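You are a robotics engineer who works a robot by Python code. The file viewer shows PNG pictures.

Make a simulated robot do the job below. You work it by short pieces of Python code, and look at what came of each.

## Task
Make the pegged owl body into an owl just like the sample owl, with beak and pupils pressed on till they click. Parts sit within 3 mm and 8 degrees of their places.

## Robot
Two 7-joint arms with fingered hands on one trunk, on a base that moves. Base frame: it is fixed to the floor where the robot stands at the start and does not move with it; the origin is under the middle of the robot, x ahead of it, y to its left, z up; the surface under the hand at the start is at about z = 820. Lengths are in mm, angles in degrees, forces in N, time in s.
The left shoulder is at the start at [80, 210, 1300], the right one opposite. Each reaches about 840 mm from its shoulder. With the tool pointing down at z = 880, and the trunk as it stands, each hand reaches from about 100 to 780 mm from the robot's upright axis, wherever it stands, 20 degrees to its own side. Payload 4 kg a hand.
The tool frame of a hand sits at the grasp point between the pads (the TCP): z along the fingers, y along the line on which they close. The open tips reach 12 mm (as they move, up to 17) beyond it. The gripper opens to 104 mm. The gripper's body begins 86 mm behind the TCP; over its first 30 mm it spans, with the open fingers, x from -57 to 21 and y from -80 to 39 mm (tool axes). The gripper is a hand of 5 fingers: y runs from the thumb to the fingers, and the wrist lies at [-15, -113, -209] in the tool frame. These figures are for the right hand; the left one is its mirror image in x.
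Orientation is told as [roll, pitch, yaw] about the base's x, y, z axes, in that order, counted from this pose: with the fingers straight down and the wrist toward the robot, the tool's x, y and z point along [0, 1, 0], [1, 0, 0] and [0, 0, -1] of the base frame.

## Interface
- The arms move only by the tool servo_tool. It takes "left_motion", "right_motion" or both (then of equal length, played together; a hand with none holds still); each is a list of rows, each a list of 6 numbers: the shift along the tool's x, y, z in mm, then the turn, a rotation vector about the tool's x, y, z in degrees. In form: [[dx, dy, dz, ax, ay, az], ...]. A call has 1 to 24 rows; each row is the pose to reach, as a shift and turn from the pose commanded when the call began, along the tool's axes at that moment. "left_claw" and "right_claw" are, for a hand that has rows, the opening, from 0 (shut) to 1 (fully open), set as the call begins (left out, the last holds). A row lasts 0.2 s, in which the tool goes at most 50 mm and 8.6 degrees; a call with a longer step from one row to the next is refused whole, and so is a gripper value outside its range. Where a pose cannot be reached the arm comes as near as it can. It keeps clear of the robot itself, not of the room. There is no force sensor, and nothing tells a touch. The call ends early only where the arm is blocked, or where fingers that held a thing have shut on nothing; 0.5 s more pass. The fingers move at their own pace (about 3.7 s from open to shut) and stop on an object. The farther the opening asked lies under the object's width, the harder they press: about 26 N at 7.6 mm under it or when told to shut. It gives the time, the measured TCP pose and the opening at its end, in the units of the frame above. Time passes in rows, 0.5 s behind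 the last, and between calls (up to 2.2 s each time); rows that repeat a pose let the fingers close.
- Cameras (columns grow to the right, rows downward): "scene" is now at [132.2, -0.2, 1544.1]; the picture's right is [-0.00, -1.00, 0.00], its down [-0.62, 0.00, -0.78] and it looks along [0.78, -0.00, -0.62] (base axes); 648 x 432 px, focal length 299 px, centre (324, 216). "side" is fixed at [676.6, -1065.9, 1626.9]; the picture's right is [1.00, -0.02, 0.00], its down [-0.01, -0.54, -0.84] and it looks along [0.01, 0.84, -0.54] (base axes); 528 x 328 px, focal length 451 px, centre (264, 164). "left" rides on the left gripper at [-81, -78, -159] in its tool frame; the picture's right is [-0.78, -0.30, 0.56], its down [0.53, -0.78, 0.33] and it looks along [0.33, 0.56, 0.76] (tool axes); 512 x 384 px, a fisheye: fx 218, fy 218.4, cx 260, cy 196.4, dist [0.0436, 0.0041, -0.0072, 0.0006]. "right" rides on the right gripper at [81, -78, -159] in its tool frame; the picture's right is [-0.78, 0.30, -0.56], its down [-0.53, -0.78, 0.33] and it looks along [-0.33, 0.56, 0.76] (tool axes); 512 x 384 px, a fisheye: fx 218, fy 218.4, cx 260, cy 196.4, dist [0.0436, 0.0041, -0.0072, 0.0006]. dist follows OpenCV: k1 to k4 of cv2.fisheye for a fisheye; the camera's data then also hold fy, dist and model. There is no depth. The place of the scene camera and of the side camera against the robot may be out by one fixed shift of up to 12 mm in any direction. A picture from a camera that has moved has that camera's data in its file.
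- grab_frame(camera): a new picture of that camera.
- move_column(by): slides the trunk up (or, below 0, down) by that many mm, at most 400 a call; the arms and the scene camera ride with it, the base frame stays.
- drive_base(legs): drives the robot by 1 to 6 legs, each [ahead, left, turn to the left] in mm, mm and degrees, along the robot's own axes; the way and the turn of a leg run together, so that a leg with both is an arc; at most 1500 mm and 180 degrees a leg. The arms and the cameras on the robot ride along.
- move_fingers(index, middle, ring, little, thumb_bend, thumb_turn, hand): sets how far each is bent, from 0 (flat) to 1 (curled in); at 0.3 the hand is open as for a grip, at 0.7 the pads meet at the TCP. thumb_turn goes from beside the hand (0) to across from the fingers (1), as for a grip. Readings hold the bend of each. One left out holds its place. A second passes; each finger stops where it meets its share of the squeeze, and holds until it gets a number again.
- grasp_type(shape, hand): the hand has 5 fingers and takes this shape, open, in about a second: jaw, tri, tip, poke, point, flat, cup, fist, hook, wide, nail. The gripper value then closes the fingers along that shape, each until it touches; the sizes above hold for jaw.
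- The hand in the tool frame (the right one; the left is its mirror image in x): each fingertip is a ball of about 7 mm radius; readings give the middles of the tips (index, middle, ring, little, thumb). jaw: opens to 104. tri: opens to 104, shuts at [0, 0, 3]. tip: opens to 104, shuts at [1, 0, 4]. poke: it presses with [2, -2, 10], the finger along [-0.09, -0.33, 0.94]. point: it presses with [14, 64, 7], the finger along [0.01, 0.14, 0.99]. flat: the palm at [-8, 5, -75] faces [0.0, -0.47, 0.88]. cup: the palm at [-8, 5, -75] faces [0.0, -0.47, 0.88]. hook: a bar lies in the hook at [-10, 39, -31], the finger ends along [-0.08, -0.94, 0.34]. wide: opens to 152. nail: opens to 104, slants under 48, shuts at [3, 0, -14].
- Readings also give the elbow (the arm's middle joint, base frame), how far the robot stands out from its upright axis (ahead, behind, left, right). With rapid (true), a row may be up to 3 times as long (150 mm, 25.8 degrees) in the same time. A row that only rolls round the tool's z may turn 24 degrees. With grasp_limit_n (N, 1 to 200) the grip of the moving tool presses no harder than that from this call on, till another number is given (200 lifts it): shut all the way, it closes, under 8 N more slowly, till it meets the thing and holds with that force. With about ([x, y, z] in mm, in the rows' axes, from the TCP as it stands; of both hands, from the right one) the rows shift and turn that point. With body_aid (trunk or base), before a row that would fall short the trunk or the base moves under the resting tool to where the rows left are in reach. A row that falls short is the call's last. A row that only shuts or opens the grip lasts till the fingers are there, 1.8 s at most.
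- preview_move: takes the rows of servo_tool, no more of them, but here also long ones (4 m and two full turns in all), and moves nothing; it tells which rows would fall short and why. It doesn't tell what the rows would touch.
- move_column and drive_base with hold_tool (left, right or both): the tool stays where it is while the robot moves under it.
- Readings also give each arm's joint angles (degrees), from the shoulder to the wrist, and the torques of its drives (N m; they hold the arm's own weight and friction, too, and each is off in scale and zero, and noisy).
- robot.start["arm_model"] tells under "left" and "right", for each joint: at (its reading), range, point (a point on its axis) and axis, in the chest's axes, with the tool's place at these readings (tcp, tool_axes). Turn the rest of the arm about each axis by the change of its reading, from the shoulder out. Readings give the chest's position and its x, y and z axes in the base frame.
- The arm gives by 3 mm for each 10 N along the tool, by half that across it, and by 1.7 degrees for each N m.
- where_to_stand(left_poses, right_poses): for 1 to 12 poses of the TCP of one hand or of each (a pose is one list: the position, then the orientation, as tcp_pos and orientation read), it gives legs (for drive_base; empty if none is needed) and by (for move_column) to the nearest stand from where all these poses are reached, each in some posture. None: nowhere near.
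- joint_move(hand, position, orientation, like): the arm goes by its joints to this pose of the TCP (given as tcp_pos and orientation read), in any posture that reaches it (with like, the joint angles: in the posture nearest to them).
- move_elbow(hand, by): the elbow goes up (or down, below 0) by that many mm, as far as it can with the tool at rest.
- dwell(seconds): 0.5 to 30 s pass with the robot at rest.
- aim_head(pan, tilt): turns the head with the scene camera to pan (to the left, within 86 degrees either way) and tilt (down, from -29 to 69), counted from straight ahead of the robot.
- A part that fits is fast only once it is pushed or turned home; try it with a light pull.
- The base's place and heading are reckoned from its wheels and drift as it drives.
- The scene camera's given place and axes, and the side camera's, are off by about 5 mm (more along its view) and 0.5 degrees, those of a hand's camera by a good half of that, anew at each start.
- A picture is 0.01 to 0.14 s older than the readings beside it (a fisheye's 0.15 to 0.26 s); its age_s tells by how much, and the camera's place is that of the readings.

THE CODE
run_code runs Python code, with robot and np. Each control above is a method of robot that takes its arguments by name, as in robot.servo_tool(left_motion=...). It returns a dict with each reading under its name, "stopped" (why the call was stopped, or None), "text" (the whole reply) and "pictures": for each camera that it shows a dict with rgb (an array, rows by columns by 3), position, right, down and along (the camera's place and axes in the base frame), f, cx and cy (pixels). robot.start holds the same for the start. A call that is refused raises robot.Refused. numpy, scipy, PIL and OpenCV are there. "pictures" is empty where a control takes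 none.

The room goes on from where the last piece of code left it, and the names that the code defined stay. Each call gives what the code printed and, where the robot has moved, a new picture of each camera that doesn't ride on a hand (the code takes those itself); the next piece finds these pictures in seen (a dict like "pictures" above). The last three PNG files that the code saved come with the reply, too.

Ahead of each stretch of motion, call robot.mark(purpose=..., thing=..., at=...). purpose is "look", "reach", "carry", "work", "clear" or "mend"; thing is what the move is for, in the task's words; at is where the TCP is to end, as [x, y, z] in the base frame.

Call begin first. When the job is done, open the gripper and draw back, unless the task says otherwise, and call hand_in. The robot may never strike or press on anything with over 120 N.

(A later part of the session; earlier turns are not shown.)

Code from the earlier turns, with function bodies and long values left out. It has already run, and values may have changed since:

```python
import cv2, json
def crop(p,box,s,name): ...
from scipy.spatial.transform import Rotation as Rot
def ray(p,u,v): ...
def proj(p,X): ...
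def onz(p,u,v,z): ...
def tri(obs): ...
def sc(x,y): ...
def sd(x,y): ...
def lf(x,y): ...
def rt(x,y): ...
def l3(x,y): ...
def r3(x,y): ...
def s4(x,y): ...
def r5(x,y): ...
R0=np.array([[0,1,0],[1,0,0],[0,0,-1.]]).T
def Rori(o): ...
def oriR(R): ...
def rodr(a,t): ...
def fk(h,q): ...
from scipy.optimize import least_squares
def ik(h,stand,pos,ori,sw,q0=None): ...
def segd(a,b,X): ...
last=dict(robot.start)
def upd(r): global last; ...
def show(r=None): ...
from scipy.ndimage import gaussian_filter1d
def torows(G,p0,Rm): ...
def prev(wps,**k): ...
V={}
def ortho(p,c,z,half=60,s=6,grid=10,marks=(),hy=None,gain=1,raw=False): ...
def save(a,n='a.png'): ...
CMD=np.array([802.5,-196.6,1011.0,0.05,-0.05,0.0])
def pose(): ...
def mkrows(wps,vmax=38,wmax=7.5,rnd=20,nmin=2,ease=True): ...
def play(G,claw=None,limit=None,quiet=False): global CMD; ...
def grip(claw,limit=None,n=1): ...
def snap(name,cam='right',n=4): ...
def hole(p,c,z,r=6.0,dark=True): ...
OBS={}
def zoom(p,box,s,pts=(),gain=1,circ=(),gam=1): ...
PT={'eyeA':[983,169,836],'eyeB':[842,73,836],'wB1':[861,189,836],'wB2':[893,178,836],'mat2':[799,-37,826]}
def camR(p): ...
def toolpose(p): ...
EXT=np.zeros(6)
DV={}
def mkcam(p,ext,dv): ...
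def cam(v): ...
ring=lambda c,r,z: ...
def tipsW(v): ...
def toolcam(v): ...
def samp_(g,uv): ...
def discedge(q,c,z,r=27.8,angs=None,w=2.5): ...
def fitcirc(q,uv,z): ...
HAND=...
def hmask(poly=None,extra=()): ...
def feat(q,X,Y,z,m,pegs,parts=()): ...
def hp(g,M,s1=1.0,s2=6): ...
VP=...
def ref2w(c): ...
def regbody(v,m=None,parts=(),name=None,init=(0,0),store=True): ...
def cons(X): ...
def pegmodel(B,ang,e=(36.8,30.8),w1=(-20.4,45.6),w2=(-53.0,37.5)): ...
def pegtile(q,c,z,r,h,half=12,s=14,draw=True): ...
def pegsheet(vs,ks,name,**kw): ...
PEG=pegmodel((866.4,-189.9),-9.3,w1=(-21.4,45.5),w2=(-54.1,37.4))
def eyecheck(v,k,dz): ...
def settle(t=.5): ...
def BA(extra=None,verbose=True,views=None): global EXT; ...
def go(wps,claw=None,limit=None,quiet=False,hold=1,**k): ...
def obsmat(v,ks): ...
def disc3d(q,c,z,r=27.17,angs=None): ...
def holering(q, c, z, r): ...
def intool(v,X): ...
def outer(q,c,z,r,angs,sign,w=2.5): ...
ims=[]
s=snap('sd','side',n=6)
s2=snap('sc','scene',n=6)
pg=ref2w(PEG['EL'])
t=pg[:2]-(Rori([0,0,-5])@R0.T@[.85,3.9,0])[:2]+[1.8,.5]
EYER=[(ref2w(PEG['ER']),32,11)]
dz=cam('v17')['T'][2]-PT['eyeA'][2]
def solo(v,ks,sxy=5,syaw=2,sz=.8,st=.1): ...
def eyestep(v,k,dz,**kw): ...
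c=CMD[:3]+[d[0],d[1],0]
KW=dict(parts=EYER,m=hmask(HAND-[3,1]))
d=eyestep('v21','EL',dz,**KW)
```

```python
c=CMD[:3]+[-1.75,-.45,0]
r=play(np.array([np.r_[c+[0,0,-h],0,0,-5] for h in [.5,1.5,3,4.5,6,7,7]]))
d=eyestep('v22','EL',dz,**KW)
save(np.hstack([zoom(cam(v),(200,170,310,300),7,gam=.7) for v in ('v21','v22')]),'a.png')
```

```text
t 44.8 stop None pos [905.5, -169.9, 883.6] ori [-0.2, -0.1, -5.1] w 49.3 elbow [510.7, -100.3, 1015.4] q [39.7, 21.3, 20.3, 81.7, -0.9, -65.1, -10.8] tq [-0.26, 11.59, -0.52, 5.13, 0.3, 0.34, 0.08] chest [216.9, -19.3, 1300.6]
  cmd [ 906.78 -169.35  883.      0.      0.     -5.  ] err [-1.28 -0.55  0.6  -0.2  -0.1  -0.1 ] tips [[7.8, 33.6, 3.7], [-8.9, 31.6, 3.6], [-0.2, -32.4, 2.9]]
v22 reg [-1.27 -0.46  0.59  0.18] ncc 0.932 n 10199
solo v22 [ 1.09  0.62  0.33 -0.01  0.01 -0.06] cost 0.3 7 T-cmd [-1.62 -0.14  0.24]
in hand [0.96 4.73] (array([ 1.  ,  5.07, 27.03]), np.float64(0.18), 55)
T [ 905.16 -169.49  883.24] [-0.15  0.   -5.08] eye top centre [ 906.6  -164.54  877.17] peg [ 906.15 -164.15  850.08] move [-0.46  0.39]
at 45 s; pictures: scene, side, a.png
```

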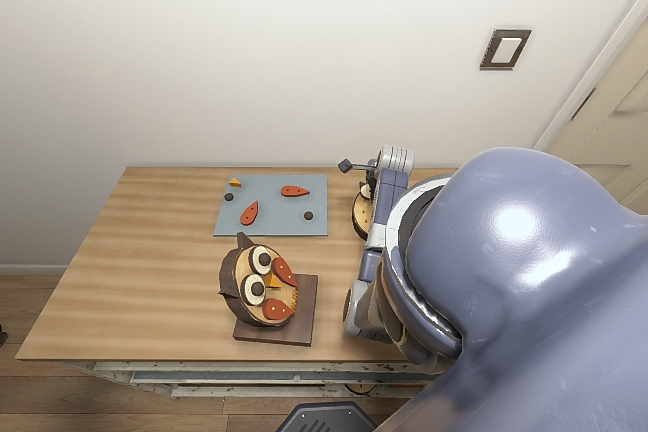

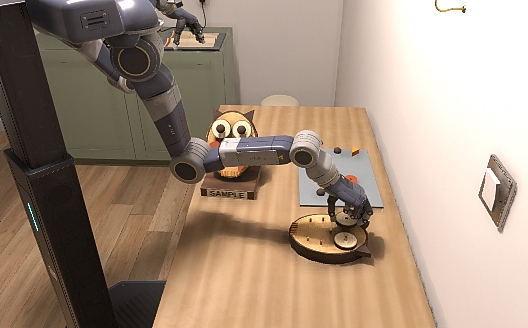

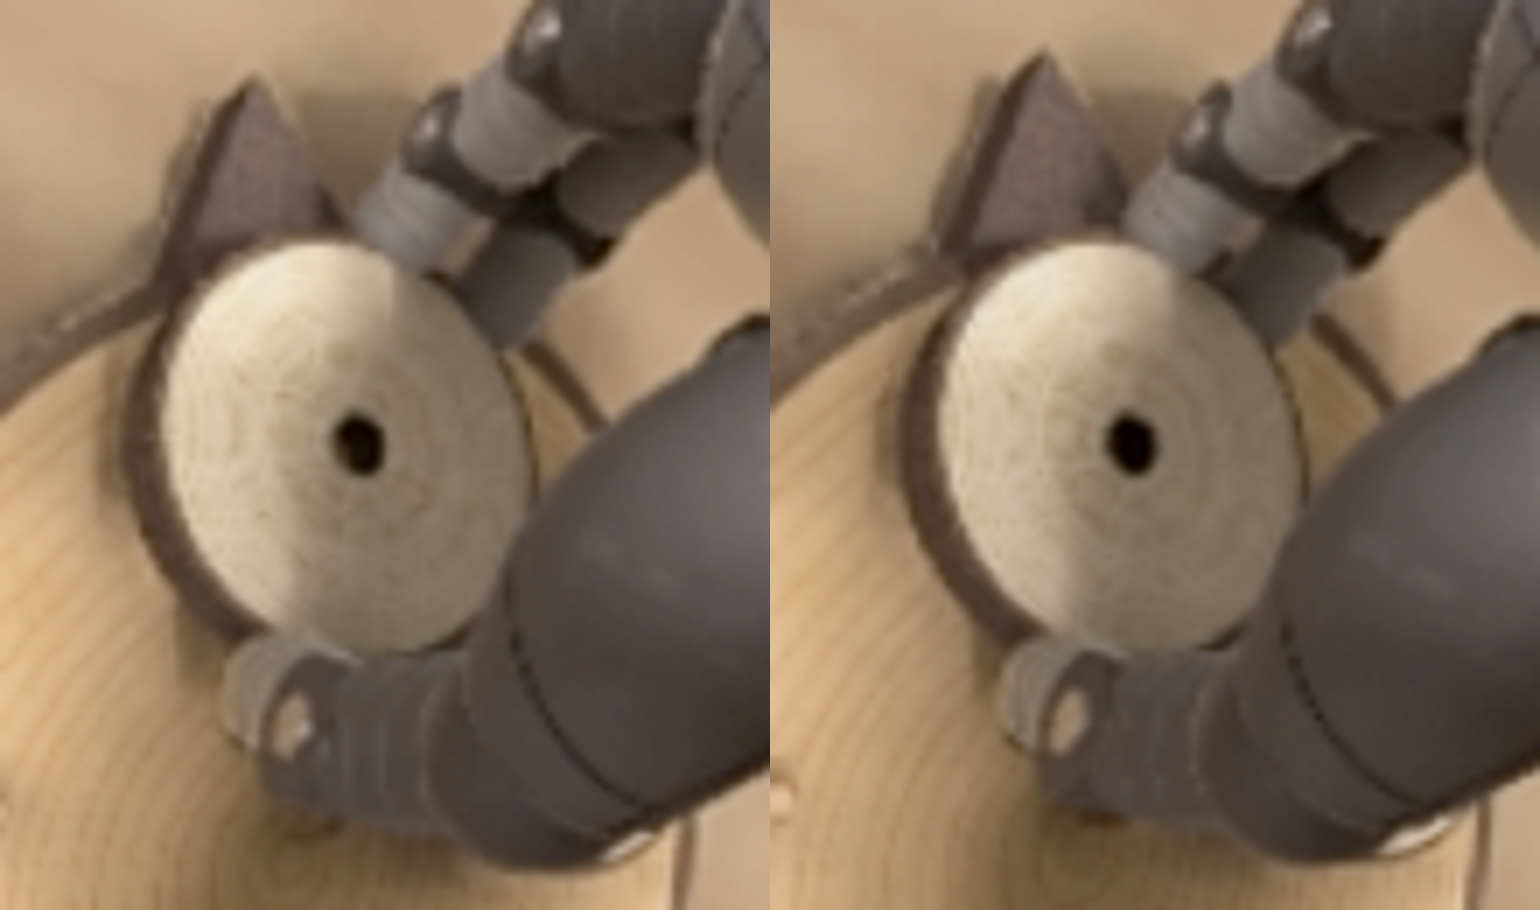

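```python
c=CMD[:3]+[-.4,.2,0]
r=play(np.array([np.r_[c+[0,0,-h],0,0,-5] for h in [.5,2,3.3,4,4]]))
d=eyestep('v23','EL',dz,**KW)
save(np.hstack([zoom(cam(v),(200,170,310,300),7,gam=.7) for v in ('v22','v23')]),'a.png')
```

```text
t 45.9 stop None pos [905.8, -169.1, 878.5] ori [-0.2, -0.1, -5.1] w 49.3 elbow [507.9, -98.1, 1011.8] q [39.6, 20.9, 20.3, 81.3, -0.8, -64.4, -10.8] tq [0.12, 11.43, -0.48, 5.13, 0.18, 0.1, 0.04] chest [217.3, -19.4, 1300.6]
  cmd [ 906.38 -169.15  879.      0.      0.     -5.  ] err [-0.58  0.05 -0.5  -0.2  -0.1  -0.1 ] tips [[7.8, 33.6, 3.7], [-8.9, 31.6, 3.6], [-0.2, -32.4, 2.9]]
v23 reg [-0.87  0.54 -0.18  0.41] ncc 0.927 n 9966
solo v23 [ 0.76  0.11  1.54 -0.04  0.04 -0.2 ] cost 2.4 6 T-cmd [-1.41 -0.22 -0.17]
in hand [1.5  4.68] (array([ 1.48,  5.14, 26.91]), np.float64(0.16), 55)
T [ 904.98 -169.37  878.83] [-0.14  0.22 -5.25] eye top centre [ 906.89 -164.4   872.76] peg [ 906.15 -164.15  850.08] move [-0.75  0.25]
at 46 s; pictures: scene, side, a.png
```

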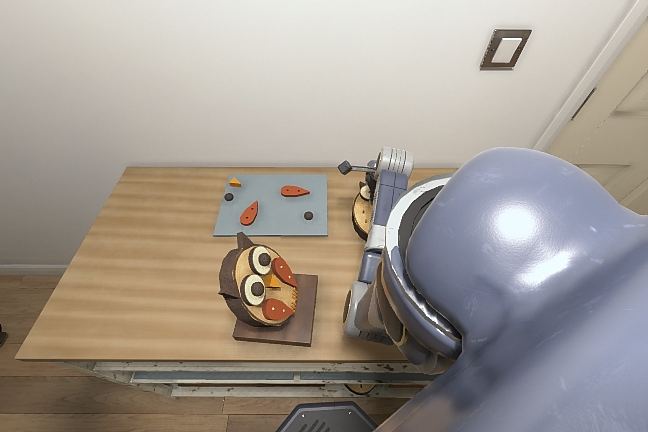

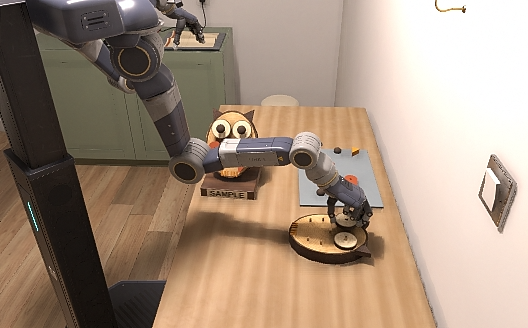

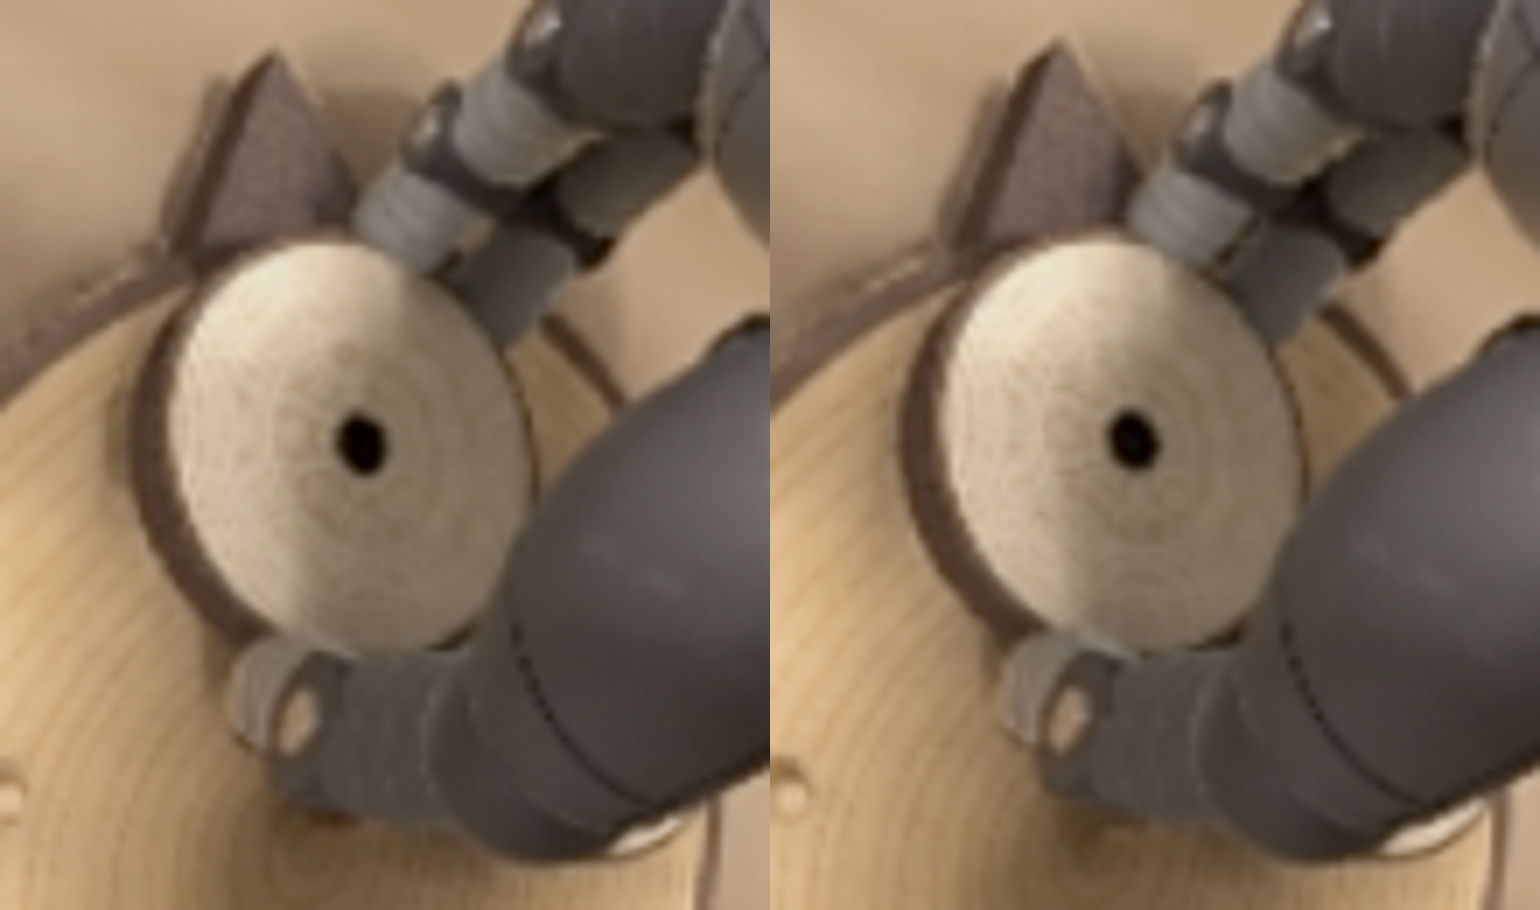

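```python
c=CMD[:3]+[.9,0,0]
r=play(np.array([np.r_[c+[0,0,-h],0,0,-5] for h in [1.5,4,7,10,12,12.8,12.8]]))
d=eyestep('v24','EL',dz,**KW)
save(np.hstack([zoom(cam(v),(200,170,310,300),7,gam=.7) for v in ('v23','v24')]),'a.png')
# part shapes from the close pictures
q=cam('v16')
save(np.hstack([ortho(cam(v),[975,240],PT['eyeA'][2]-10,half=60,hy=40,s=8,grid=10) for v in ('v16','v4')]),'b.png')
save(ortho(q,[880,185],PT['wB1'][2],half=55,hy=40,s=10,grid=10),'c.png')
print(PT['wB1'],PT['wB2'],PT['wA1'],PT['wA2'],cam('v16')['position'],cam('v4')['position'])
```

```text
t 47.5 stop None pos [904.9, -168.4, 867.3] ori [-0.2, -0.1, -5.2] w 49.3 elbow [503.7, -98.2, 1011.1] q [39.6, 20.4, 20.4, 79.5, -0.6, -62.1, -10.9] tq [-0.01, 11.78, -0.53, 5.22, 0.27, 0.44, 0.05] chest [216.8, -19.3, 1300.6]
  cmd [ 907.28 -169.15  866.2     0.      0.     -5.  ] err [-2.38  0.75  1.1  -0.2  -0.1  -0.2 ] tips [[7.8, 33.6, 3.7], [-8.9, 31.6, 3.6], [-0.2, -32.4, 2.9]]
v24 reg [-0.41  0.89  0.81  0.13] ncc 0.921 n 9679
solo v24 [ 0.19 -0.92 -0.05 -0.    0.01 -0.03] cost 0.1 6 T-cmd [-1.66 -0.    1.05]
in hand [-0.05  4.52] (array([ 1.05,  5.21, 26.97]), np.float64(0.15), 55)
T [ 905.63 -169.15  867.25] [-0.18 -0.1  -5.06] eye top centre [ 907.14 -164.07  861.17] peg [ 906.15 -164.15  850.08] move [-1.   -0.08]
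[859.69 189.83 833.74] [891.65 178.59 833.73] [960.63  77.6  833.64] [956.56  43.87 833.62] [878.74 211.95 998.71] [ 744.98  129.69 1000.28]
at 47 s; pictures: scene, side, a.png, b.png, c.png
```

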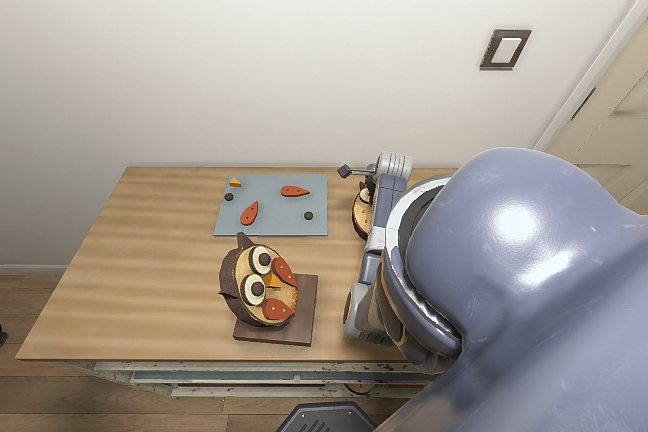

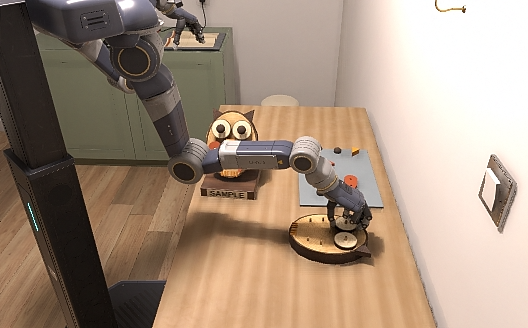

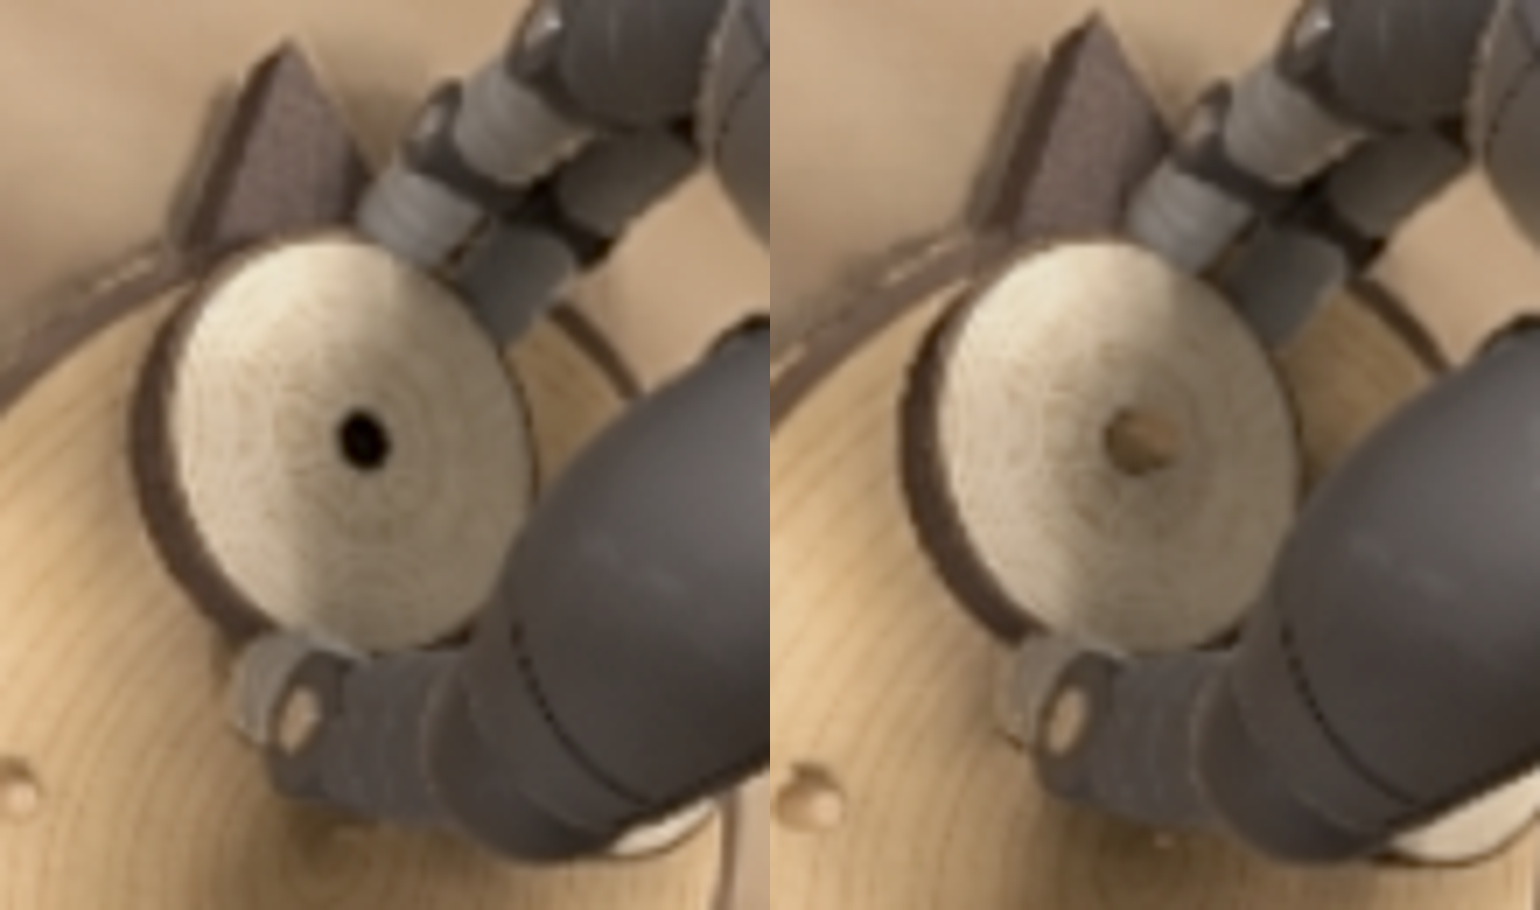

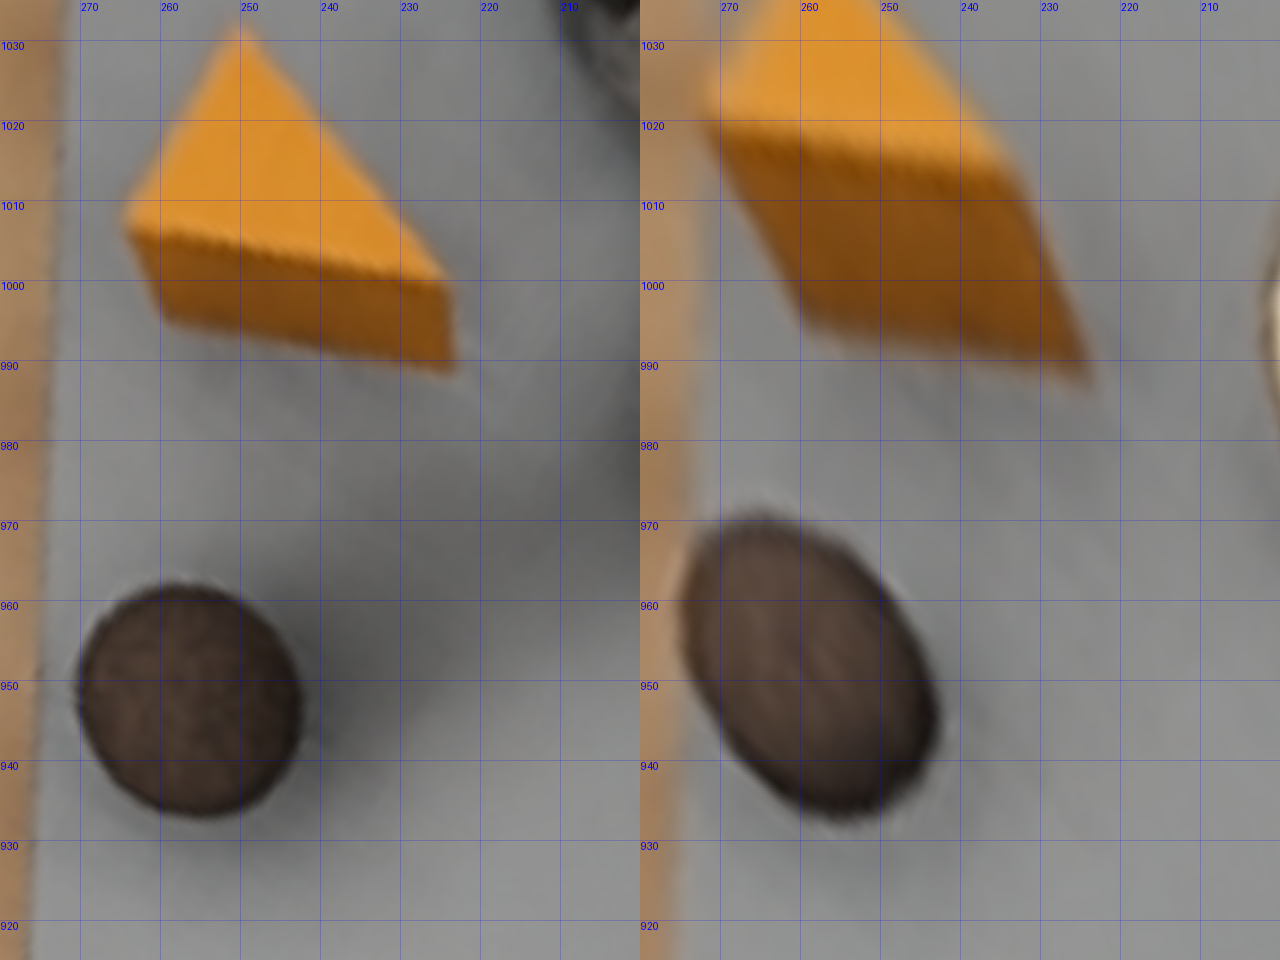

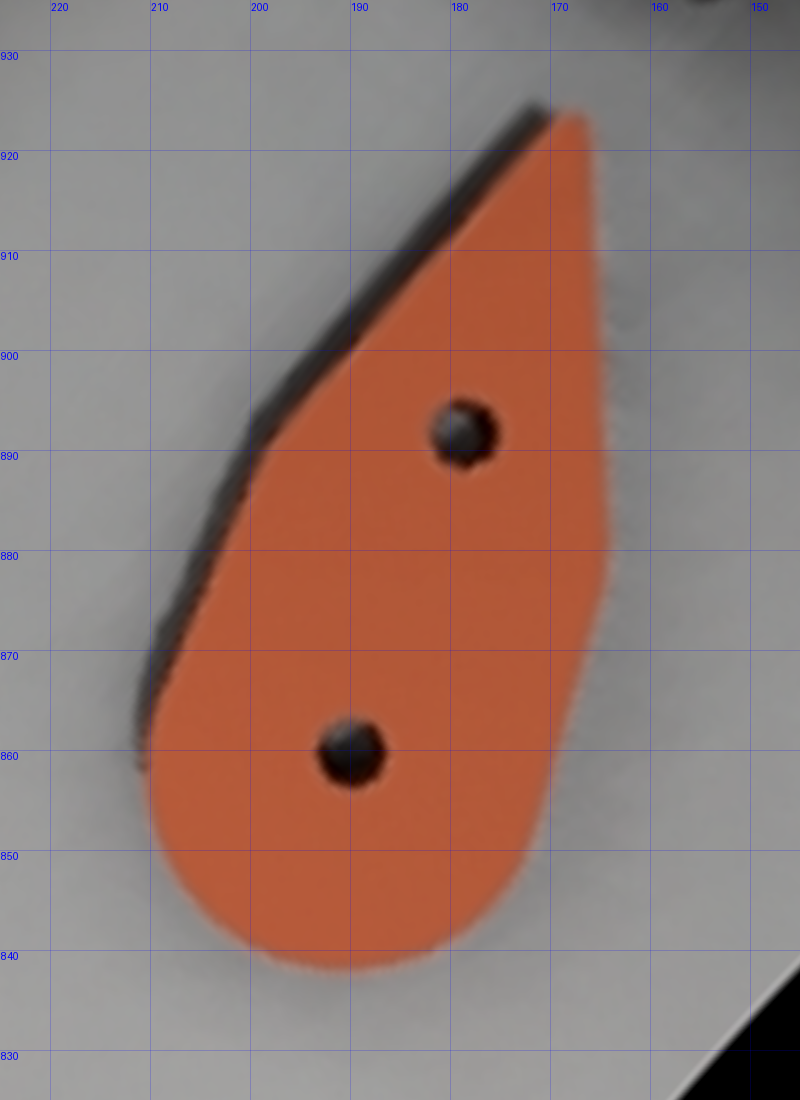

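```python
robot.mark(purpose='clear',thing='eye',at=[907,-169,915])
r=grip(.63)
def wingpose(a,b):
    d=(PT[b]-PT[a])[:2];d/=np.linalg.norm(d);return PT[a][:2]+12.5*d,np.degrees(np.arctan2(d[1],d[0]))+90
g,y=wingpose('wA1','wA2');t=g+[1.5,-.3];print(g,y)
robot.mark(purpose='reach',thing='wing',at=[*t,840])
r=go([([*CMD[:2],905],-5)],vmax=22,hold=0,quiet=True)
snap('v25')
r=go([([915,-130,915],-5),([*t,885],y),([*t,842],y)],claw=.54,rnd=12,vmax=34,hold=2)
snap('v26');q=cam('v26')
crop(q,(0,0,512,384),2,'c.png');crop(V['v25'],(0,0,512,384),2,'b.png')
```

```text
t 49.5 stop None pos [904.9, -168.6, 866.8] ori [-0.2, 0.0, -5.1] w 67.6 elbow [503.7, -98.2, 1011.1] q [39.7, 20.5, 20.4, 79.4, -0.5, -62.0, -11.0] tq [0.96, 12.71, -0.17, 5.03, 0.06, 0.64, 0.0] chest [216.7, -19.2, 1300.6]
  cmd [ 907.28 -169.15  866.2     0.      0.     -5.  ] err [-2.38  0.55  0.6  -0.2   0.   -0.1 ] tips [[8.9, 43.8, 3.8], [-9.7, 39.9, 4.3], [0.4, -41.1, 3.1]]
[959.13  65.19] -6.886857660152543
t 53.5 stop None pos [957.1, 68.8, 841.0] ori [0.0, 0.0, -6.6] w 56.2 elbow [556.5, -35.5, 1045.2] q [17.1, 35.3, 10.6, 52.8, -24.9, -55.1, 32.7] tq [0.47, 18.12, -0.52, 6.27, -0.44, 0.78, 0.05] chest [216.8, -19.3, 1301.2]
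  cmd [960.63  64.89 842.     0.     0.    -6.89] err [-3.53  3.91 -1.    0.    0.    0.29] tips [[9.6, 35.0, 4.1], [-9.9, 35.7, 4.5], [-0.7, -35.9, 2.6]]
at 53 s; pictures: scene, side, c.png, b.png
```

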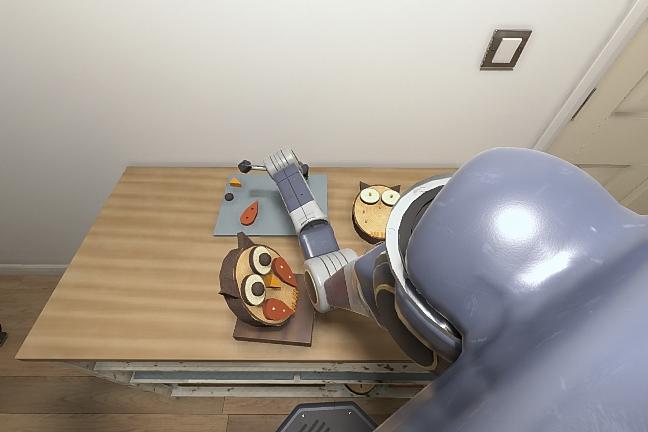

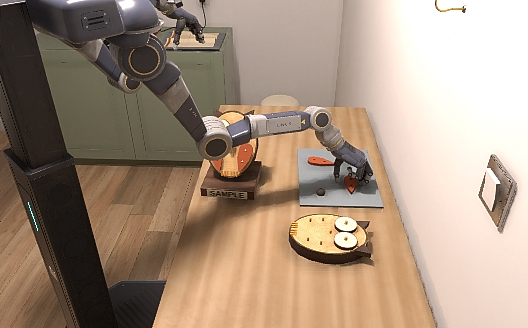

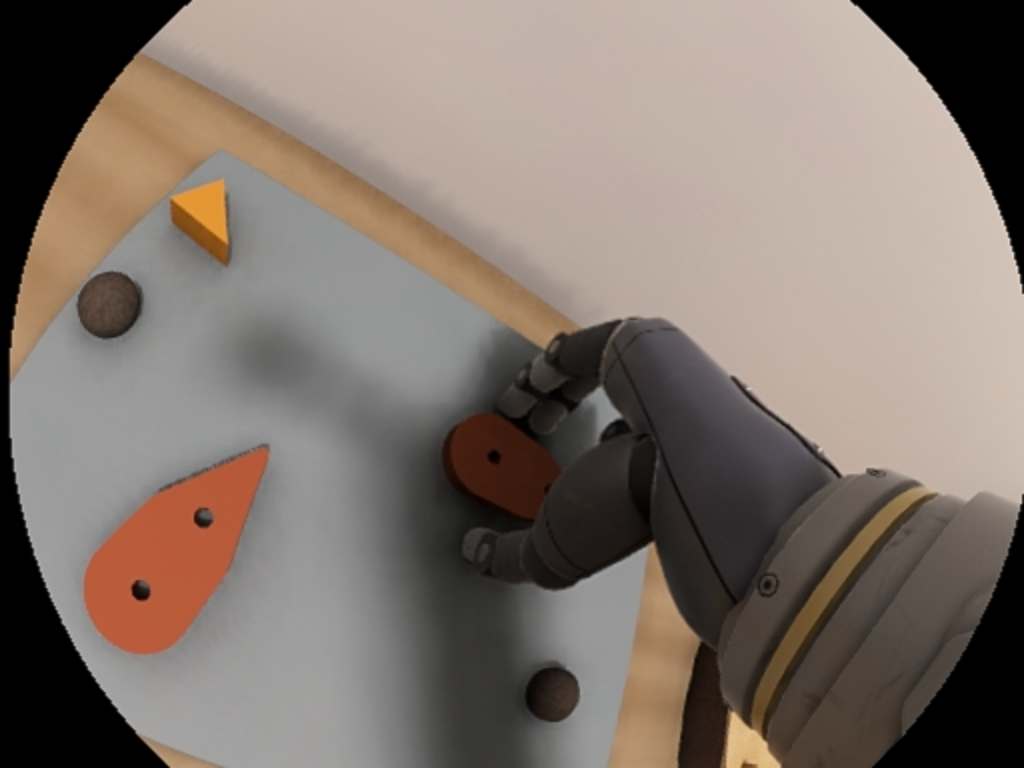

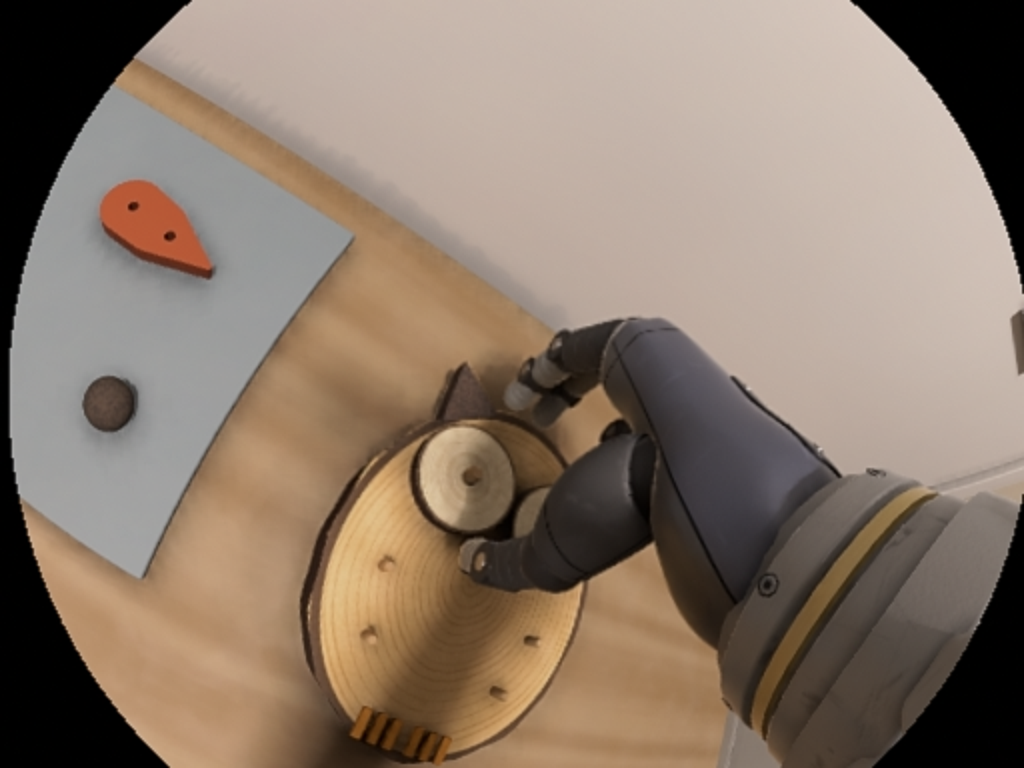

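```python
def matview(v,ring=(),dark=()):
    for it in range(2):
        q=cam(v)
        for k in ring: OBS[(v,k)]=holering(q,hole(q,PT[k],PT[k][2])[0],PT[k][2],3.2)[1]
        for k in dark: OBS[(v,k)]=hole(q,PT[k],PT[k][2])[1]
    return solo(v,list(ring)+list(dark),sxy=2,syaw=.2)
q=matview('v26',['wB1','wB2'],['wA1']);print(intool('v26',PT['wA1']))
def wingpose(a,b,s=14):
    d=(PT[b]-PT[a])[:2];d/=np.linalg.norm(d);return PT[a][:2]+s*d,np.degrees(np.arctan2(d[1],d[0]))+90
g,y=wingpose('wA1','wA2',14.5);t=g+[1.8,-.3]
r=play(np.array([[*t,840.3,0,0,y]]+[[*t,839.6,0,0,y]]*7),claw=0,limit=10)
snap('v27');q=matview('v27',['wB1','wB2']);X=np.r_[hole(q,PT['wA1'],PT['wA1'][2])[0],PT['wA1'][2]];print(X-PT['wA1'],intool('v27',X))
save(np.hstack([zoom(cam(v),(200,170,310,300),7,gam=.6) for v in ('v26','v27')]),'a.png')
```

```text
solo v26 [-1.65 -0.55 -0.37 -0.02 -0.02 -0.09] cost 1.8 3 T-cmd [-4.27  2.53 -1.94]
[10.6   3.04  6.45]
t 55.5 stop None pos [958.3, 64.5, 840.4] ori [0.1, 0.0, -6.6] w 32.6 elbow [555.8, -36.3, 1043.2] q [17.5, 35.4, 10.7, 52.5, -24.7, -54.7, 32.2] tq [0.51, 16.74, -0.39, 4.89, -0.42, 0.38, 0.01] chest [216.6, -19.3, 1301.2]
  cmd [960.69  62.91 839.6    0.     0.    -6.89] err [-2.39  1.59  0.8   0.1   0.    0.29] tips [[10.1, 22.4, 4.4], [-9.3, 22.6, 4.8], [-0.2, -26.0, 2.7]]
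solo v27 [-1.08 -0.01  0.13 -0.02 -0.02  0.03] cost 0.8 2 T-cmd [-2.24  1.47  0.07]
[-3.04  0.06  0.  ] [13.08 -2.37  6.07]
at 55 s; pictures: scene, side, a.png
```

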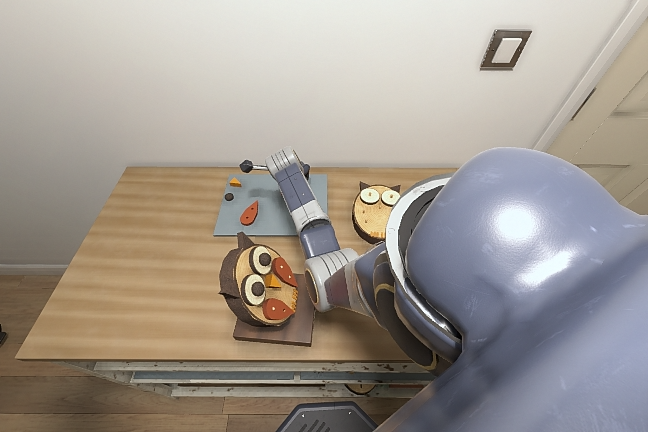

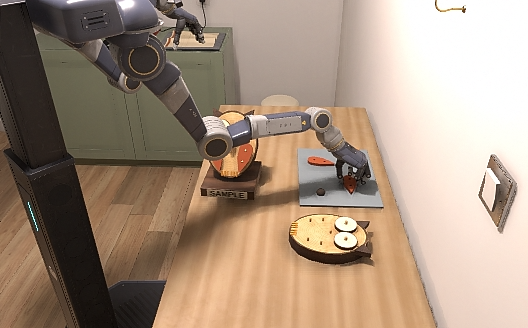

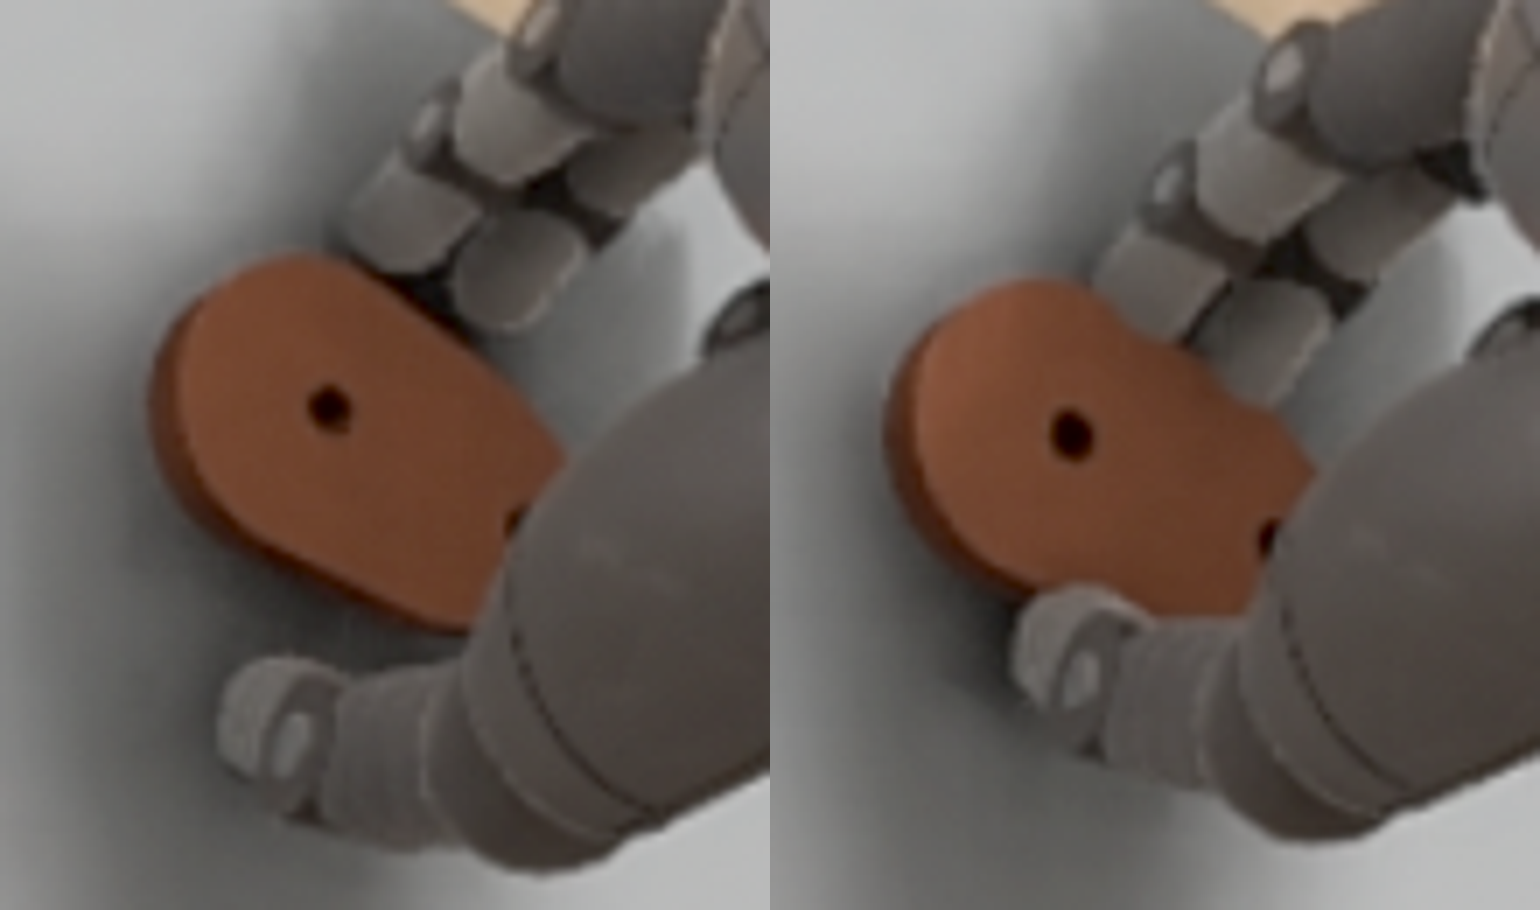

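```python
def redness(q): a=q['rgb'].astype(float);return (a[...,0]-a[...,2])/(a.sum(2)+10)*300
def edges(q,g,X,N,w=2.5,sign=-1,sm=6,thr=0):
    tt=np.arange(-w,w+.01,.05);uv=proj(q,X[:,None]+tt[None,:,None]*N[:,None]);d=sign*np.gradient(gaussian_filter1d(samp_(g,uv),sm,axis=1),axis=1)
    i=d.argmax(1);j=np.arange(len(X));ok=(i>4)&(i<len(tt)-5)&(d[j,i]>thr);return uv[j,i],tt[i],ok
# template in the wing frame (origin hole 1, a toward the tip)
def wingT(v):
    q=cam(v);h=PT['wB1'];d=PT['wB2']-h;d[2]=0;d/=np.linalg.norm(d);n=np.array([-d[1],d[0],0])
    pts=[(21*np.cos(t),20.5*np.sin(t),np.cos(t),np.sin(t)) for t in np.radians(np.arange(90,271,5))]
    for s_ in (-1,1):
        pts+=[(a,s_*(20.5-a*.08),.08,s_) for a in np.arange(2,25,1.5)]+[(a,s_*(18.4-(a-26)*.395),.37,s_*.93) for a in np.arange(29,64,1.5)]
    A=np.array(pts);X=h+A[:,:1]*d+A[:,1:2]*n;N=A[:,2:3]*d+A[:,3:4]*n;_,t,ok=edges(q,q['rgb'].astype(float)@[1,-.5,-.5],X,N);A[:,:2]+=t[:,None]*A[:,2:];return A,t
WT,t1=wingT('v16');W2,t2=wingT('v27');print(t1[::4],'\n',t2[::4]);WT=(WT+W2)/2
def wingX(x,A):
    R=Rot.from_euler('zxy',[x[3],x[4],x[5]],degrees=True).as_matrix();Z=np.zeros((len(A),1));return x[:3]+np.c_[A[:,:2],Z]@R.T,(np.c_[A[:,2:4],Z]@R.T if A.shape[1]>2 else None)
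WOCC=[[(243,205),(243,214),(250,222),(259,224),(262,229),(272,232),(280,220),(262,195)],[(231,262),(233,254),(243,249),(258,254),(265,253),(268,244),(277,231),(300,231),(300,290),(231,290)]]
def wingfit(v,z,name=None,x0=None,sz=.5,st=1.5,occ=None):
    q=toolcam(v);c=hole(q,[-2,13] if x0 is None else x0[:2],z)[0];c,huv,dd=holering(q,c,z,3.2);x=np.r_[c,z,-90 if x0 is None else x0[3],0,0]
    m=np.ones((384,512),np.uint8)
    for e in (occ or WOCC): cv2.fillPoly(m,[np.array(e,np.int32)],0)
    a=q['rgb'].astype(float);g=a@[1,-.5,-.5]
    for it in range(3):
        X,N=wingX(x,WT);near=((q['position']-X)*N).sum(1)>0
        zo=np.where(near,-9.9,0);uv,t,ok=edges(q,redness(q),X+zo[:,None]*[0,0,1],N,w=2.5 if it==0 else 1.5)
        uv2,t2,ok2=edges(q,g,X,N,w=2.5 if it==0 else 1.5)
        u0=proj(q,X).round().astype(int);ok2&=m[u0[:,1],u0[:,0]]>0
        D=np.array([ray(q,*u)[1] for u in uv2[ok2]]);o=q['position']
        def f(x):
            X,N=wingX(x,WT[ok2]);n=Rot.from_euler('zxy',x[3:],degrees=True).as_matrix()[:,2];Y=o+D*(((x[:3]-o)@n)/(D@n))[:,None]
            return np.r_[((Y-X)*N).sum(1)/.5,(proj(q,x[:3])-huv)/.15,(x[2]-z)/sz,x[4:]/st]
        s=least_squares(f,x,loss='soft_l1');x=s.x
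    H=wingX(x,np.array([[0,0],[33.9,0]]))[0];print(v,'wing',x,'med',np.median(np.abs(s.fun)).round(2)*.5,ok2.sum(),'holes',H[0],H[1])
    cir=np.array([[a0+3.3*np.cos(t),3.3*np.sin(t)] for a0 in (0,33.9) for t in np.arange(0,6.28,.4)])
    if name: save(zoom(q,(205,195,295,275),12,pts=np.vstack([wingX(x,WT[ok2])[0],wingX(x,cir)[0]]),gam=.6),name)
    return x
robot.mark(purpose='carry',thing='wing',at=[824,-226,867])
c=CMD[:3].copy();y=CMD[5]
r=play(np.array([np.r_[c+[0,0,h],0,0,y] for h in [2,7,15,23,31,36,38,38]]))
snap('v28');x27=wingfit('v27',-6.1,'a.png');xw=wingfit('v28',-6.1,'b.png')
```

```text
[-0.45  0.05  0.35  0.65  0.8   0.75  0.65  0.4  -0.05 -0.65 -0.55 -0.45 -0.35 -0.25 -0.2  -0.3  -0.15 -0.35 -0.3  -0.35 -0.3  -0.2  -0.2  -0.15
  0.05 -0.15 -0.05 -0.25 -0.15 -0.3 ] 
 [-0.75 -0.05  0.35  0.8   1.1   1.05  0.95  0.55  0.05 -0.55 -0.35 -0.3  -0.15 -0.15 -0.   -0.1  -0.   -0.1  -0.15 -0.2  -0.55 -0.45 -0.35 -0.4
 -0.05 -0.15 -0.15 -0.2  -0.3  -0.4 ]
t 57.2 stop None pos [958.1, 63.1, 876.6] ori [0.0, 0.0, -6.6] w 32.8 elbow [559.9, -32.2, 1046.4] q [17.2, 36.0, 10.8, 58.5, -23.4, -60.8, 29.3] tq [-0.05, 18.22, -0.7, 6.26, -0.44, 0.79, 0.07] chest [216.9, -19.3, 1301.2]
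  cmd [960.69  62.91 877.6    0.     0.    -6.89] err [-2.59  0.19 -1.    0.    0.    0.29] tips [[10.1, 22.4, 4.4], [-9.3, 22.6, 4.8], [-0.2, -26.0, 2.7]]
v27 wing [ -2.51  13.25  -5.98 -89.07  -0.57   0.52] med 0.15 33 holes [-2.51 13.25 -5.98] [ -1.96 -20.64  -5.65]
v28 wing [ -2.67  13.33  -5.79 -90.2   -1.36   1.27] med 0.38 34 holes [-2.67 13.33 -5.79] [ -2.78 -20.56  -4.99]
at 57 s; pictures: scene, side, a.png, b.png
```

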